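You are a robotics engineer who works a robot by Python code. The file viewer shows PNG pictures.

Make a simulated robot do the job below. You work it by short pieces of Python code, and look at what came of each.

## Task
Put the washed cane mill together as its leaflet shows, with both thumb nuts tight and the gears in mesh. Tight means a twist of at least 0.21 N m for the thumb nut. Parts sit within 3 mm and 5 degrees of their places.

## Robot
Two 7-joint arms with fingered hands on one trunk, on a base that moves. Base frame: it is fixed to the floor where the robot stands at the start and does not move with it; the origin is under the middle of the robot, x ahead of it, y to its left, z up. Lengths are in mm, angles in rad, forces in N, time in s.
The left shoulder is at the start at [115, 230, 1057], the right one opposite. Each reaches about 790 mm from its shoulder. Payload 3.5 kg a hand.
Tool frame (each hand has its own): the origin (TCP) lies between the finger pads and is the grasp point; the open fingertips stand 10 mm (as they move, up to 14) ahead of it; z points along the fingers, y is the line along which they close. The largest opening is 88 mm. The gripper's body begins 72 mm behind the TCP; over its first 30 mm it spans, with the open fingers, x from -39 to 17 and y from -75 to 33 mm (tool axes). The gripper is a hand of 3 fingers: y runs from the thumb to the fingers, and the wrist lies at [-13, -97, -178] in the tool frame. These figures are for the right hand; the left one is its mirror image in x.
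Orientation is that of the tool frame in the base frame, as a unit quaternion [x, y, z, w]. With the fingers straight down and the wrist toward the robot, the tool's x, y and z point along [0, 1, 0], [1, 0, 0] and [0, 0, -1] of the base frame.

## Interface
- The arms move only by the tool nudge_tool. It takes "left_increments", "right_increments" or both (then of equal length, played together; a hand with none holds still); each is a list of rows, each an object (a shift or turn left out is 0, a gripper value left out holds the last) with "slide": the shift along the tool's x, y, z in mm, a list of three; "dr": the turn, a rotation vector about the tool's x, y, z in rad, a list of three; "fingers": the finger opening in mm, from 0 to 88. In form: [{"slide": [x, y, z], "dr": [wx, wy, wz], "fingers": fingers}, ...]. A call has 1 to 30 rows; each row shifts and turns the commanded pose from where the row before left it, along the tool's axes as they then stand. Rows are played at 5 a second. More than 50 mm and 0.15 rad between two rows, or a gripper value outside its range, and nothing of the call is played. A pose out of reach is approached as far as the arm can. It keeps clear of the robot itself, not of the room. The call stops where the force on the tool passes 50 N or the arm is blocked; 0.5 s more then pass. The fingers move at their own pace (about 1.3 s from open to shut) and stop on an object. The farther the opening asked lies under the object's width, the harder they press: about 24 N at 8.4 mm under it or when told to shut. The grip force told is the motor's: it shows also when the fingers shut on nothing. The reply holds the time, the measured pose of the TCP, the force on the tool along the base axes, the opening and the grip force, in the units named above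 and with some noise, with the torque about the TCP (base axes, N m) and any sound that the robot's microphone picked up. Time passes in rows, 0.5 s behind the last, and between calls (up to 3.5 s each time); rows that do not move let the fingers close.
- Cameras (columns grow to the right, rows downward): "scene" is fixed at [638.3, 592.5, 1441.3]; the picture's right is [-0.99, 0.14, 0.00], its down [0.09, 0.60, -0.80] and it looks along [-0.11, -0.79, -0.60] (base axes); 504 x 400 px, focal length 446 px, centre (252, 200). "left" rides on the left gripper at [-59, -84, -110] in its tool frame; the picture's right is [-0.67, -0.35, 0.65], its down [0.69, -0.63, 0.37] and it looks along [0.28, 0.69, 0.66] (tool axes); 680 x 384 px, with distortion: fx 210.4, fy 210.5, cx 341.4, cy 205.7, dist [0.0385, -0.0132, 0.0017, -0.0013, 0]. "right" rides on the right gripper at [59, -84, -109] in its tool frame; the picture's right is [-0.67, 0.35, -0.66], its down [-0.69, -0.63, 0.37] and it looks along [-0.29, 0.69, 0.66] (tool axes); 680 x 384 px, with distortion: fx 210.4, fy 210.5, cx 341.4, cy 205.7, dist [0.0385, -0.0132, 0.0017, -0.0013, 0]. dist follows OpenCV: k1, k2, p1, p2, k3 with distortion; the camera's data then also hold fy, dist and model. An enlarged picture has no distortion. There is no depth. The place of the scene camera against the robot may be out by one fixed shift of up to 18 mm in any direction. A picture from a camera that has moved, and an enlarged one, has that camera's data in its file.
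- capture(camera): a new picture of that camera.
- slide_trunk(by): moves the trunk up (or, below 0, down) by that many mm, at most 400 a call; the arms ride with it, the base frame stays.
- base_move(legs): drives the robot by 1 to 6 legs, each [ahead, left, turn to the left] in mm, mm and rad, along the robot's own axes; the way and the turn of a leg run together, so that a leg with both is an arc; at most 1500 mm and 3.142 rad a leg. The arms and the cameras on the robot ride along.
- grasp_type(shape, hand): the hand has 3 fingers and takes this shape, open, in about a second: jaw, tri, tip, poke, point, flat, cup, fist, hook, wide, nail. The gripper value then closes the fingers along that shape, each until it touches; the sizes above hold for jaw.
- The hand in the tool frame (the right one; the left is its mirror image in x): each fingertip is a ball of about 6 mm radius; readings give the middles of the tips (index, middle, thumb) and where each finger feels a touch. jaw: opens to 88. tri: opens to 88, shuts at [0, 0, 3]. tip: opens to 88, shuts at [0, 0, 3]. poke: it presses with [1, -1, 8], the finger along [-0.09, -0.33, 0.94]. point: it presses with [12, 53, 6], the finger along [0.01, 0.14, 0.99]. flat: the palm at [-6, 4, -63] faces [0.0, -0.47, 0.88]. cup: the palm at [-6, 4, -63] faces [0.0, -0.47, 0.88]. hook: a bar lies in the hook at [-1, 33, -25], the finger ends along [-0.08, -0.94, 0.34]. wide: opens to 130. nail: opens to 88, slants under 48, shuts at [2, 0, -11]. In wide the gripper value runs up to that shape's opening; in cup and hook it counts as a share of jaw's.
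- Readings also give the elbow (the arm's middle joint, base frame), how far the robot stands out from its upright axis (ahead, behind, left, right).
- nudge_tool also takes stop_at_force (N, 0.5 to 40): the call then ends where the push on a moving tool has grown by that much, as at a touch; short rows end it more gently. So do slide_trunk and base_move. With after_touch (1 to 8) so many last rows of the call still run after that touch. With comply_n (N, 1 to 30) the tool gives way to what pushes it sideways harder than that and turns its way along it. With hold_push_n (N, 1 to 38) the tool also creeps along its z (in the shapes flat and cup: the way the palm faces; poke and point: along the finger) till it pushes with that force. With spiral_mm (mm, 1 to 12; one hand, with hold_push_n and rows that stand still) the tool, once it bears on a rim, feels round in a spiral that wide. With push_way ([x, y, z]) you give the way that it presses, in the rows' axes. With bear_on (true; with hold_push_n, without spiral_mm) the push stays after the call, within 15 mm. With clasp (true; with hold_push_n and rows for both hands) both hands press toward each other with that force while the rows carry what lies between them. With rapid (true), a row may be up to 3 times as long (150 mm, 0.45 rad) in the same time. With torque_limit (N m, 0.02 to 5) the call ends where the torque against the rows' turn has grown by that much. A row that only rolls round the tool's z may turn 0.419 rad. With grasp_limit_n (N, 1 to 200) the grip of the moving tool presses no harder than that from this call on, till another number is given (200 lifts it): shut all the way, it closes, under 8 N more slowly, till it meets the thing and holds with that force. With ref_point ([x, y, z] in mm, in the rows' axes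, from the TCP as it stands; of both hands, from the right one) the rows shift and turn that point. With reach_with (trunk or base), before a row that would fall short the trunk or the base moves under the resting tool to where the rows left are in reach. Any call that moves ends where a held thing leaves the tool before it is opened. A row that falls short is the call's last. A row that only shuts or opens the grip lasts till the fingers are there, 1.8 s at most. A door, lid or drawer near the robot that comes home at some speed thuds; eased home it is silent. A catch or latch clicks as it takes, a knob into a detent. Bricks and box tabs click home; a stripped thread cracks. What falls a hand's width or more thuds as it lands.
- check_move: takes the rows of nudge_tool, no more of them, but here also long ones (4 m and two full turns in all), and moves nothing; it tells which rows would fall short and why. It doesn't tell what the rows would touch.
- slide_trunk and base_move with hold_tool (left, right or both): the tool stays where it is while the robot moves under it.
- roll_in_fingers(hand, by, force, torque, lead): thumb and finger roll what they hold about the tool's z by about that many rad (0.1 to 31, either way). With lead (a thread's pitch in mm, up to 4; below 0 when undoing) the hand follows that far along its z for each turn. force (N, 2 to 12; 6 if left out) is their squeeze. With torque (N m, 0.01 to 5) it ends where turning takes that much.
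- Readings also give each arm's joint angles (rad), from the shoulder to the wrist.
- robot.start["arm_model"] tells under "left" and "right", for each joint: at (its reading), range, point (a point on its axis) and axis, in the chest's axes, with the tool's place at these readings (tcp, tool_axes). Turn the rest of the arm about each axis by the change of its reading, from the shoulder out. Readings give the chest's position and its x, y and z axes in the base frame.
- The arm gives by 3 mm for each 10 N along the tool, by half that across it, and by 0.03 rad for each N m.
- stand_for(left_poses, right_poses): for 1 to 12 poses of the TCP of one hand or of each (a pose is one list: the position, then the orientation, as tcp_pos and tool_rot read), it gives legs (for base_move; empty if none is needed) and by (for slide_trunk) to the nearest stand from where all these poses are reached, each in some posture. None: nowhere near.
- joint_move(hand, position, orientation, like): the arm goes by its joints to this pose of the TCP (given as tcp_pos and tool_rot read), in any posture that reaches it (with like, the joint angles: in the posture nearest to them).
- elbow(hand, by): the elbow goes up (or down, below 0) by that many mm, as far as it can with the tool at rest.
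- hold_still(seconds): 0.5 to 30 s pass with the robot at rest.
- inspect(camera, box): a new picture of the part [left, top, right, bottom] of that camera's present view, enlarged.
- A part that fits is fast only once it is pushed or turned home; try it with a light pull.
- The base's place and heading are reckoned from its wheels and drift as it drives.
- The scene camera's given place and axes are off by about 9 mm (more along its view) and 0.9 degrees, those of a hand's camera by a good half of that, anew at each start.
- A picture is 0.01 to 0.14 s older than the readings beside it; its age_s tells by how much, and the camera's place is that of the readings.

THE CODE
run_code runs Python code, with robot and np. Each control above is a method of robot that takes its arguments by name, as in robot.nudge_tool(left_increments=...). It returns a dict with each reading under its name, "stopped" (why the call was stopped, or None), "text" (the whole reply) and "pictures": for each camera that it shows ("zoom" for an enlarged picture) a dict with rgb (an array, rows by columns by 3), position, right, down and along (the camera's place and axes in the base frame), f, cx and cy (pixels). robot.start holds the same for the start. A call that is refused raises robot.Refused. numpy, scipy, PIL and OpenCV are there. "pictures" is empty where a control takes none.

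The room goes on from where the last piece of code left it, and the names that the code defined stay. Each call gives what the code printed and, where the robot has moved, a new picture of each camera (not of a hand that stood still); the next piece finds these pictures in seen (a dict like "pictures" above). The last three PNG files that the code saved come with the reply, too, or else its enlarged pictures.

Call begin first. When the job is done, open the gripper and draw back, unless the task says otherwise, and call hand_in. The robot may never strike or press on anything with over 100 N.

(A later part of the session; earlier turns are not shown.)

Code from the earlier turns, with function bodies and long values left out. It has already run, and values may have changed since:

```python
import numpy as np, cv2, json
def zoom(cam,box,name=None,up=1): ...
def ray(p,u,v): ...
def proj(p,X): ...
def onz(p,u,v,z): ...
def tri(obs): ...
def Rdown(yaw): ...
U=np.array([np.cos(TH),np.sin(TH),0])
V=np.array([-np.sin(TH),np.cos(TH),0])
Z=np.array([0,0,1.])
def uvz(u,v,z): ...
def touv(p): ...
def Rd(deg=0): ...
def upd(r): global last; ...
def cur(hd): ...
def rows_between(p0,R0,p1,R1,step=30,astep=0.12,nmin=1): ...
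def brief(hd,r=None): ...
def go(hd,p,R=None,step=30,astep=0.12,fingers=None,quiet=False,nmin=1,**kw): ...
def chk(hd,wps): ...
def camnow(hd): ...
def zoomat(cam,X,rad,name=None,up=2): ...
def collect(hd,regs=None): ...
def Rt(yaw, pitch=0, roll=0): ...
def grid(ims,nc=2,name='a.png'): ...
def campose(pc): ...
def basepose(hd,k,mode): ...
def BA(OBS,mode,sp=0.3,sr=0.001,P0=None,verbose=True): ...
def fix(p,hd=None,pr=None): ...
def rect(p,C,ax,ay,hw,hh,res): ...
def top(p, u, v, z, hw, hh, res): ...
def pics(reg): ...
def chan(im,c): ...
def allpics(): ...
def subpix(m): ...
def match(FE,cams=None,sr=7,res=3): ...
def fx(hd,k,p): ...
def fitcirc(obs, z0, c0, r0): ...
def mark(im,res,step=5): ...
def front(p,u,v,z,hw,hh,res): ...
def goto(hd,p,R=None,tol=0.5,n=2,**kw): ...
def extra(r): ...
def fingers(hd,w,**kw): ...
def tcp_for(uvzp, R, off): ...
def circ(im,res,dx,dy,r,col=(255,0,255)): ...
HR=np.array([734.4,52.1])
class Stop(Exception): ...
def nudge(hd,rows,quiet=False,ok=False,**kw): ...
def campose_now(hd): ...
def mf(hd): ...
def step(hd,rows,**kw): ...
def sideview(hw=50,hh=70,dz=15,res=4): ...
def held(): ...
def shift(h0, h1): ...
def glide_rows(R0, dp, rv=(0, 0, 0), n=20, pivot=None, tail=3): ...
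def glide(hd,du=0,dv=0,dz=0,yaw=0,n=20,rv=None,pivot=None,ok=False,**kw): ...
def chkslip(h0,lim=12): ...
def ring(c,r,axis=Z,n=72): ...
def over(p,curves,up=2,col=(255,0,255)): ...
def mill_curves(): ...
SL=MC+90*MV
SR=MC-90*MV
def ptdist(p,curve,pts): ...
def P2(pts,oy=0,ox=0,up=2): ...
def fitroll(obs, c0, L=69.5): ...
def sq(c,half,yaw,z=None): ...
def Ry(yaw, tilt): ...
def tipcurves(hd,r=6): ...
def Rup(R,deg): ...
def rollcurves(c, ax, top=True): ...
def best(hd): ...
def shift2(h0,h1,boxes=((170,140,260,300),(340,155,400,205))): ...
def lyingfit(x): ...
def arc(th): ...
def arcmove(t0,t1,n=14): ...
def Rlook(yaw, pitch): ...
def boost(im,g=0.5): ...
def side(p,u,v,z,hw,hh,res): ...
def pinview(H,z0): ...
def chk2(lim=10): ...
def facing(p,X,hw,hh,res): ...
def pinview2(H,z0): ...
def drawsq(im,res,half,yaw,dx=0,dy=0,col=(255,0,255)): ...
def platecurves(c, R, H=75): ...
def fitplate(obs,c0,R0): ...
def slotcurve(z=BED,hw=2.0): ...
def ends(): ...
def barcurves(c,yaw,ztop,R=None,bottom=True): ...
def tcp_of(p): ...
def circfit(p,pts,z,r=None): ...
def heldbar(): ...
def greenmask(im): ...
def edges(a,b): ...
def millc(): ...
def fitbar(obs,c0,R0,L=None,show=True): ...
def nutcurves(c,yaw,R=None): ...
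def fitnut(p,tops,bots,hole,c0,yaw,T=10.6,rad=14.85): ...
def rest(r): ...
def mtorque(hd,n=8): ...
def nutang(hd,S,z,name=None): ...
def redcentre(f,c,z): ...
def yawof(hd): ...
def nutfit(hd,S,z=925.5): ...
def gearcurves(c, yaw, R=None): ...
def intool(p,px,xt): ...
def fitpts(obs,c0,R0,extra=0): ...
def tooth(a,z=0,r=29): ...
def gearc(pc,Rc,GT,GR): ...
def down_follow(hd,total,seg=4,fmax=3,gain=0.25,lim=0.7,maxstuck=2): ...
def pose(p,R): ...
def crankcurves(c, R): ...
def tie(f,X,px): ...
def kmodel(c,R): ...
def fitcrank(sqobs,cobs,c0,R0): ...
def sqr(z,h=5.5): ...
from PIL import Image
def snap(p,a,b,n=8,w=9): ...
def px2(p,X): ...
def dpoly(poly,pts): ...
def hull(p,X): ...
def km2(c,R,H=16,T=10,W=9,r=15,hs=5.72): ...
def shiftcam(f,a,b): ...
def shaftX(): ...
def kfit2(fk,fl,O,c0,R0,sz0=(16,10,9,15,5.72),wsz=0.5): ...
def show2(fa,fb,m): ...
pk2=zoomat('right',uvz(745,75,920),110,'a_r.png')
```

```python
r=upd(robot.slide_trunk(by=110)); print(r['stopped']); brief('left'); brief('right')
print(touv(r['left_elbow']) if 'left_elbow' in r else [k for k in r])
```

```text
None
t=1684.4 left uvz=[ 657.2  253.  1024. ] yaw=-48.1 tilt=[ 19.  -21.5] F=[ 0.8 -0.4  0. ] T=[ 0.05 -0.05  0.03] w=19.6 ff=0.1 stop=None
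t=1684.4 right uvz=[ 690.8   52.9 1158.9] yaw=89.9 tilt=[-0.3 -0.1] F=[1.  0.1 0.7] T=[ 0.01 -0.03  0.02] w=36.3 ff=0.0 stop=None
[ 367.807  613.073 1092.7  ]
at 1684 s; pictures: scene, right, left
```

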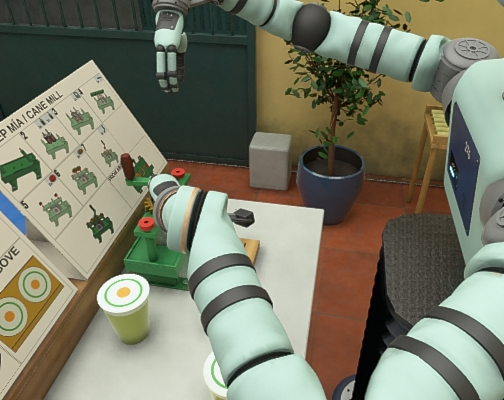

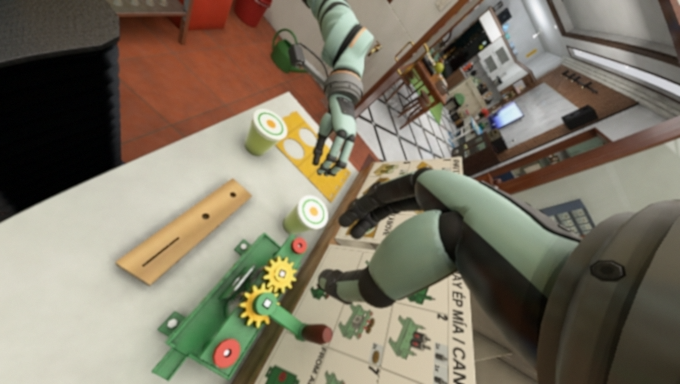

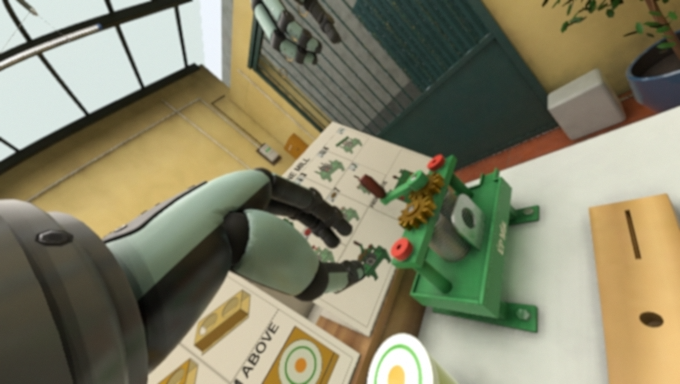

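```python
go('left',uvz(610,290,1080),Rlook(-55,30),quiet=True); brief('left')
def leafpt(v,z): return uvz(883+(z-966)*47/81,v,z)
def rect(p,v0,v1,z0,z1,s=4):
    L=np.hypot(47,81)/81
    vs=np.arange(v1,v0,-1/s); zs=np.arange(z1,z0,-1/s/L)
    VV,ZZ=np.meshgrid(vs,zs); UU=883+(ZZ-966)*47/81
    X=UU[...,None]*U+VV[...,None]*V+ZZ[...,None]*Z+uvz(0,0,0)
    q=proj(p,X.reshape(-1,3)).reshape(X.shape[:2]+(2,)).astype(np.float32)
    return cv2.remap(p['rgb'],q[...,0],q[...,1],cv2.INTER_CUBIC)
pz=zoomat('left',leafpt(80,900),170,None)
Image.fromarray(rect(fix(pz),-130,300,800,1020,3)).save('leaf.png')
pz2=zoomat('left',uvz(740,78,900),130,'a_l.png')
```

```text
t=1686.1 left uvz=[ 608.5  290.1 1082.4] yaw=-55.0 tilt=[ 16.7 -23.3] F=[-0.3  0.2 -0.2] T=[ 0.    0.   -0.01] w=19.6 ff=0.2 stop=None
at 1686 s; pictures: scene, left, leaf.png, a_l.png
```

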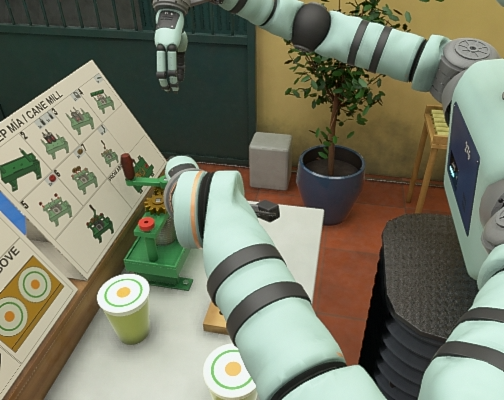

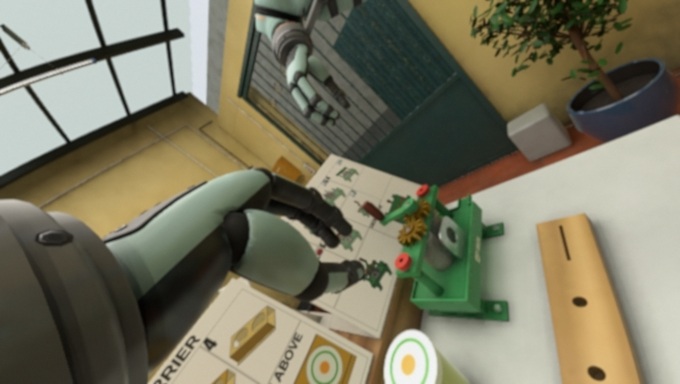

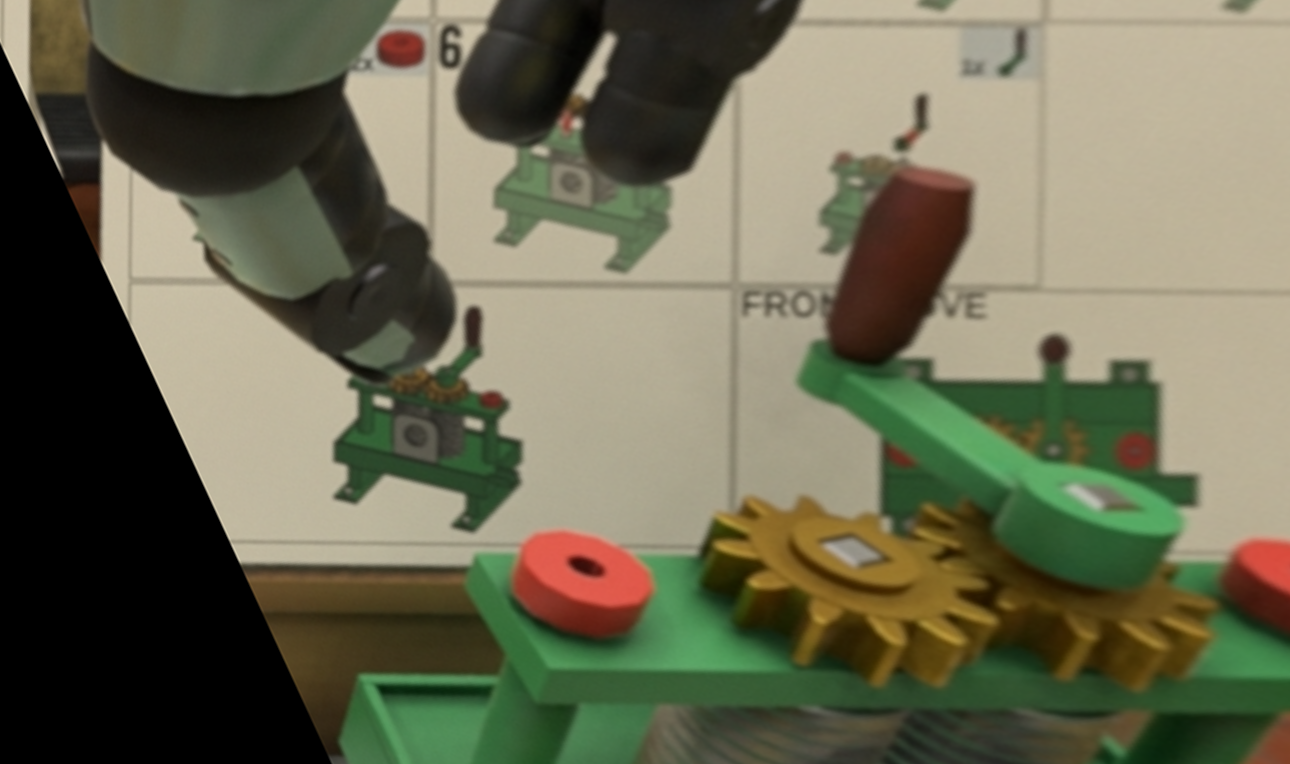

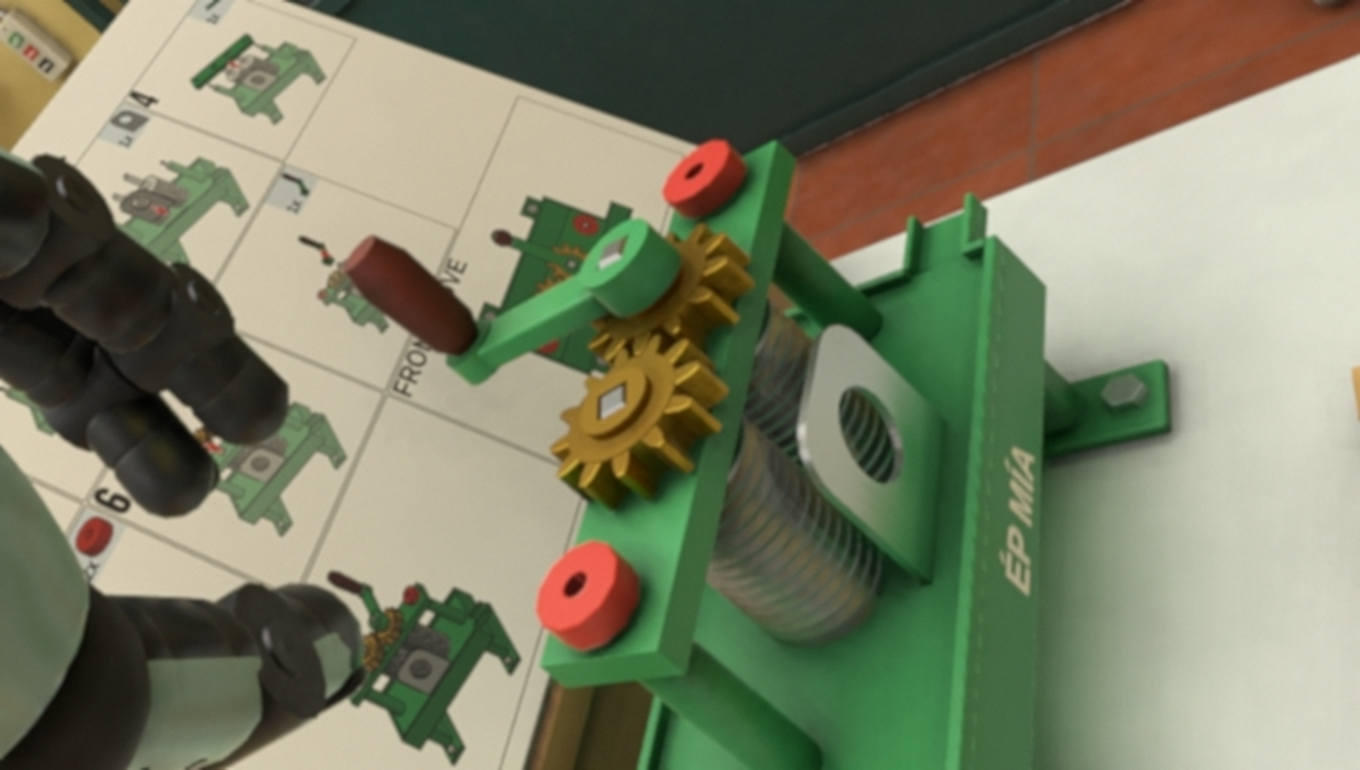

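```python
f=fix(pk2)
def oz(f,px,z):
    o,d=ray(f,*P2([px])[0]); return touv(o+d*(z-o[2])/d[2])
f=tie(f,uvz(HR[0],HR[1],951.6),(689,449))
print('hub',oz(f,(689,449),951.6),'left shaft',oz(f,(737,290),933.5))
for z in (998,1000,1002): print(z,oz(f,(1048,630),z))
print('sq',[oz(f,q,951.6).round(1) for q in [(687,424),(710,439),(691,473),(669,456)]])
print('arm edge',oz(f,(738,458),944),oz(f,(862,562),944), oz(f,(690,530),934),oz(f,(820,632),934))
```

```text
(p, u, v, z)
hub [734.4  52.1 951.6] left shaft [735.264 104.388 933.5  ]
998 [817.031  52.662 998.   ]
1000 [ 814.638   51.623 1000.   ]
1002 [ 812.246   50.584 1002.   ]
sq [array([730.9,  56.6, 951.6]), array([738.5,  57.2, 951.6]), array([737.8,  47.9, 951.6]), array([730.4,  47.9, 951.6])]
arm edge [752.644  61.221 944.   ] [802.411  60.436 944.   ] [754.348  43.297 934.   ] [804.365  42.689 934.   ]
at 1686 s; pictures: none, as the robot has not moved
```

```python
go('left',uvz(560,420,1110),Rlook(-55,20),quiet=True); brief('left')
go('right',uvz(720,60,1045),Rt(90),quiet=True); brief('right')
upd(robot.hold_still(seconds=0.5))
a1=nutfit('right',SR)
go('right',uvz(745,175,1045),Rt(90),quiet=True); brief('right')
upd(robot.hold_still(seconds=0.5))
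pg=zoomat('right',uvz(735,78,928),70,'a_r.png')
go('right',uvz(730,235,1045),Rt(90),quiet=True); brief('right')
upd(robot.hold_still(seconds=0.5))
a2=nutfit('right',SL)
Image.fromarray(np.hstack([a1[3],a2[3]])).save('nuts.png')
```

```text
t=1687.7 left uvz=[ 562.5  419.8 1110.8] yaw=-54.9 tilt=[ 11.  -16.3] F=[0.2 0.2 0. ] T=[-0.   -0.02  0.  ] w=19.6 ff=0.1 stop=None
t=1689.1 right uvz=[ 721.9   59.9 1044.7] yaw=89.8 tilt=[ 0.2 -0.1] F=[ 0.4  0.3 -0.7] T=[0.   0.05 0.02] w=36.3 ff=0.1 stop=None
Traceback (most recent call last):
  File "code218", line 4, in <module>
    a1=nutfit('right',SR)
  File "code164", line 8, in nutfit
    cn,rr=redcentre(f,np.array(S,float),z)
          ~~~~~~~~~^^^^^^^^^^^^^^^^^^^^^^^
  File "code145", line 8, in redcentre
    res=10; im=top(f,c[0],c[1],z,12,12,res).astype(float)
               ~~~^^^^^^^^^^^^^^^^^^^^^^^^^
  File "code17", line 30, in top
    return rect(p,uvz(u,v,z),-V,-U,hw,hh,res)[0]
           ~~~~^^^^^^^^^^^^^^^^^^^^^^^^^^^^^^
TypeError: rect() takes from 5 to 6 positional arguments but 7 were given
at 1690 s; pictures: scene, right, left, 1615_zoom.png
```

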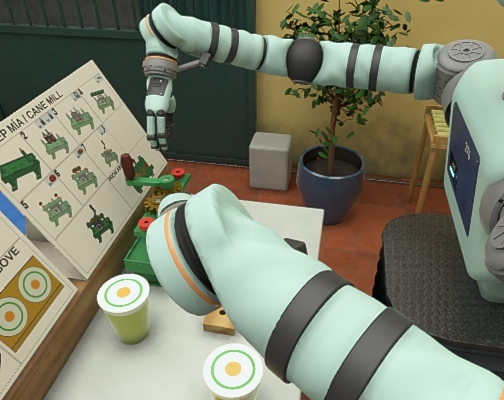

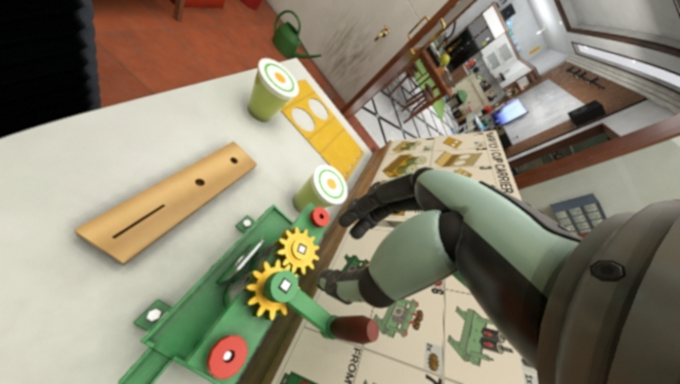

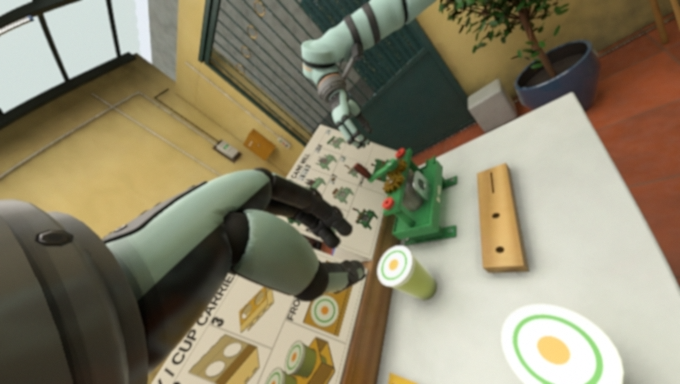

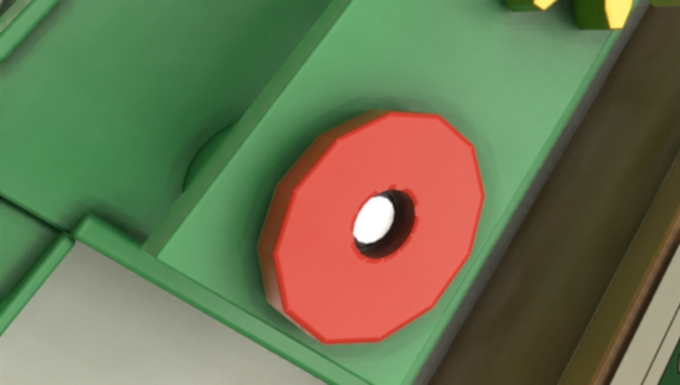

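```python
def top(p,u,v,z,hw,hh,res):
    xs=(np.arange(int(2*hw*res))/res-hw); ys=(np.arange(int(2*hh*res))/res-hh)
    XX,YY=np.meshgrid(xs,ys); X=uvz(u,v,z)-XX[...,None]*V-YY[...,None]*U
    q=proj(p,X.reshape(-1,3)).reshape(X.shape[:2]+(2,)).astype(np.float32)
    return cv2.remap(p['rgb'],q[...,0],q[...,1],cv2.INTER_CUBIC)
a1=nutfit('right',SR)
go('right',uvz(745,150,1045),Rt(90),quiet=True); brief('right')
upd(robot.hold_still(seconds=0.5))
pg=zoomat('right',uvz(735,78,928),70,None)
go('right',uvz(725,215,1045),Rt(90),quiet=True); brief('right')
upd(robot.hold_still(seconds=0.5))
a2=nutfit('right',SL)
Image.fromarray(np.hstack([a1[3],a2[3]])).save('nuts.png')
Image.fromarray(top(fix(pg),735,78,928.7,70,45,9)).save('mesh.png')
```

```text
nut vertex angle 8.1 (amp 0.19, n 150) centre [733.2 -10.9] off [-14.   -73.42]
   > right hand out of reach, approached as far as the arm can: row 4 (row 4: the arm is stretched; short by 11.0 mm and 0.0 rad)
t=1691.0 right uvz=[ 743.8  139.8 1043.8] yaw=89.8 tilt=[0.2 0. ] F=[-0.8  0.4  0.2] T=[-0.01  0.01  0.04] w=36.3 ff=0.0 stop=None
   > right hand out of reach, approached as far as the arm can: row 3 (row 3: the arm is stretched; short by 9.0 mm and 0.0 rad)
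t=1692.7 right uvz=[ 722.3  205.5 1044.7] yaw=90.2 tilt=[-0.1 -0.1] F=[ 0.8 -0.1 -0.3] T=[ 0.03 -0.01  0.  ] w=36.3 ff=0.1 stop=None
nut vertex angle 24.0 (amp 0.20, n 150) centre [738.2 169.5] off [-15.77 -39.78]
at 1693 s; pictures: scene, right, nuts.png, mesh.png
```

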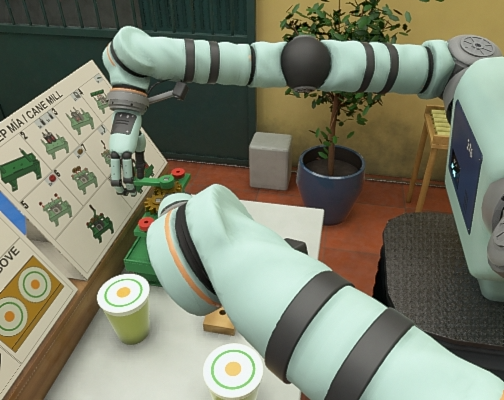

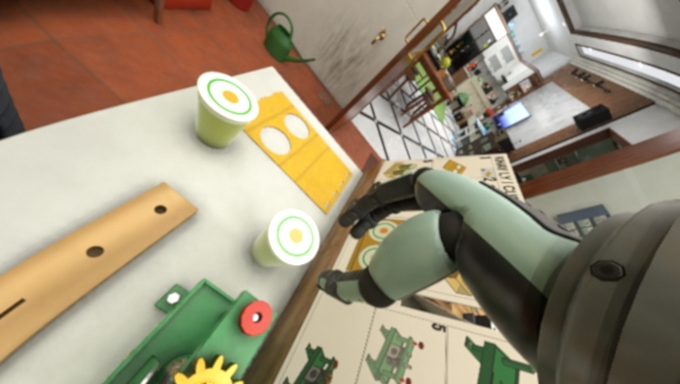

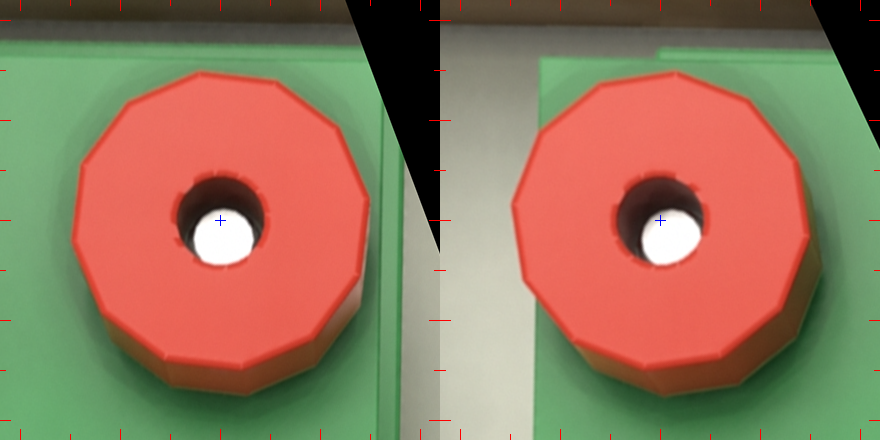

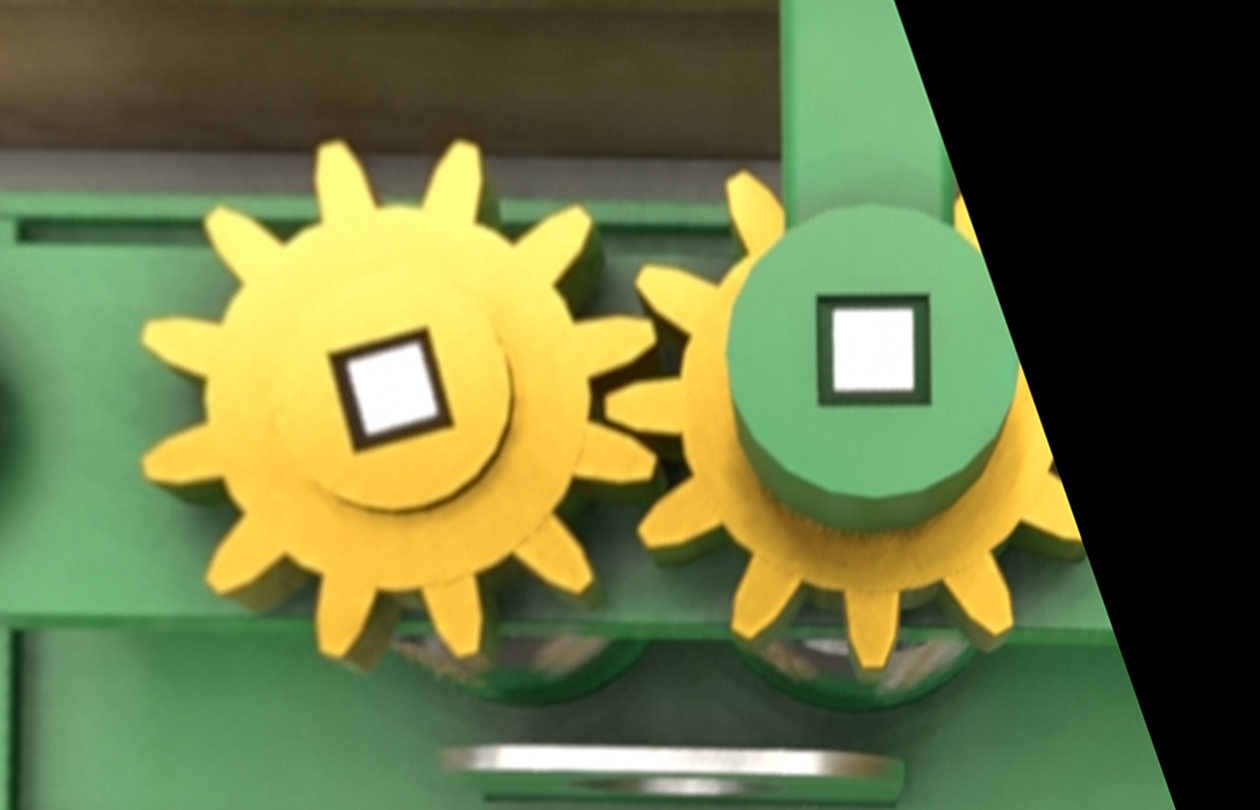

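```python
go('right',uvz(640,130,1100),Rt(90),quiet=True)
go('right',uvz(540,-20,1110),Rt(70),quiet=True)
go('left',uvz(520,500,1120),Rlook(-55,10),quiet=True)
step('right',[{'fingers':80},{},{}]); step('left',[{'fingers':80},{},{}])
upd(robot.hold_still(seconds=2)); brief('right'); brief('left')
ps=zoomat('scene',uvz(735,78,880),170,'a_s.png')
```

```text
t=1700.4 uvz=[ 540.1  -22.4 1108.3] mF=[-0.003  0.009 -0.14 ] T=[-0.02 -0.01  0.  ] w=78.3 ff=0.0  
t=1702.3 uvz=[ 518.5  498.5 1119.3] mF=[-0.052  0.151  0.04 ] T=[0.   0.05 0.  ] w=80.9 ff=0.0  
t=1704.3 right uvz=[ 540.8  -22.4 1109.7] yaw=70.1 tilt=[0.1 0.1] F=[-0.6 -0.   0.1] T=[-0.02 -0.02  0.02] w=78.3 ff=0.0 stop=None
t=1704.3 left uvz=[ 518.6  498.6 1119.3] yaw=-54.8 tilt=[ 5.9 -8.3] F=[ 0.5 -0.   0.3] T=[-0.01 -0.   -0.02] w=80.9 ff=0.1 stop=None
at 1704 s; pictures: scene, right, left, a_s.png
```

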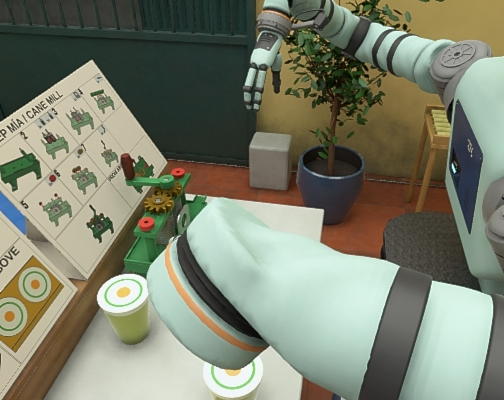

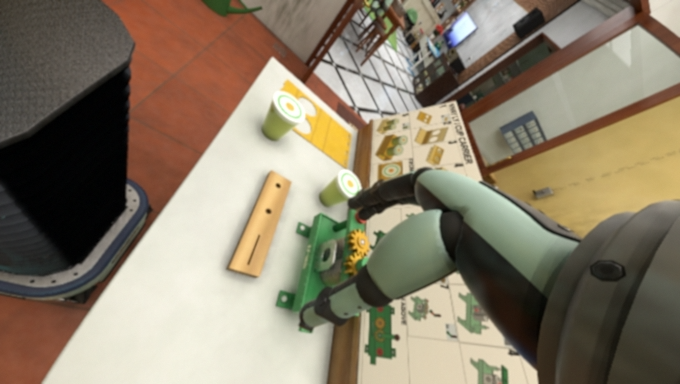

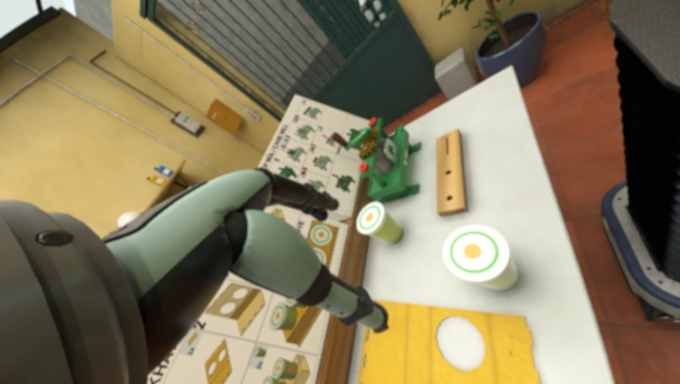

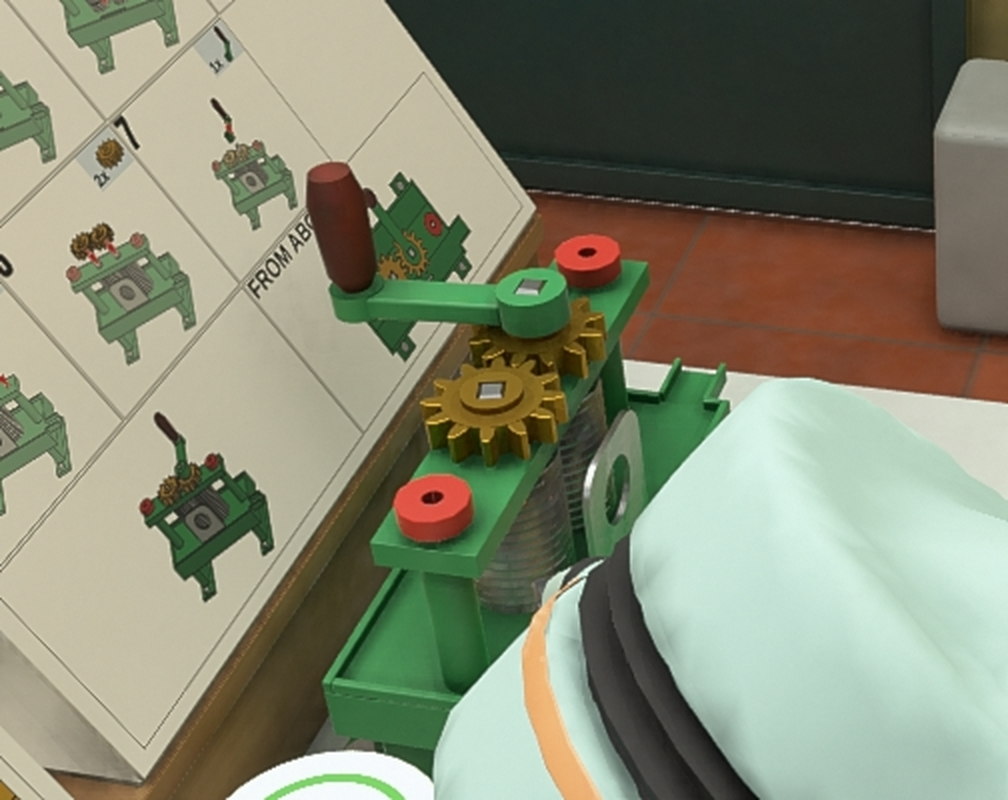

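Request:
hand_in()

```text
Handed in.
```

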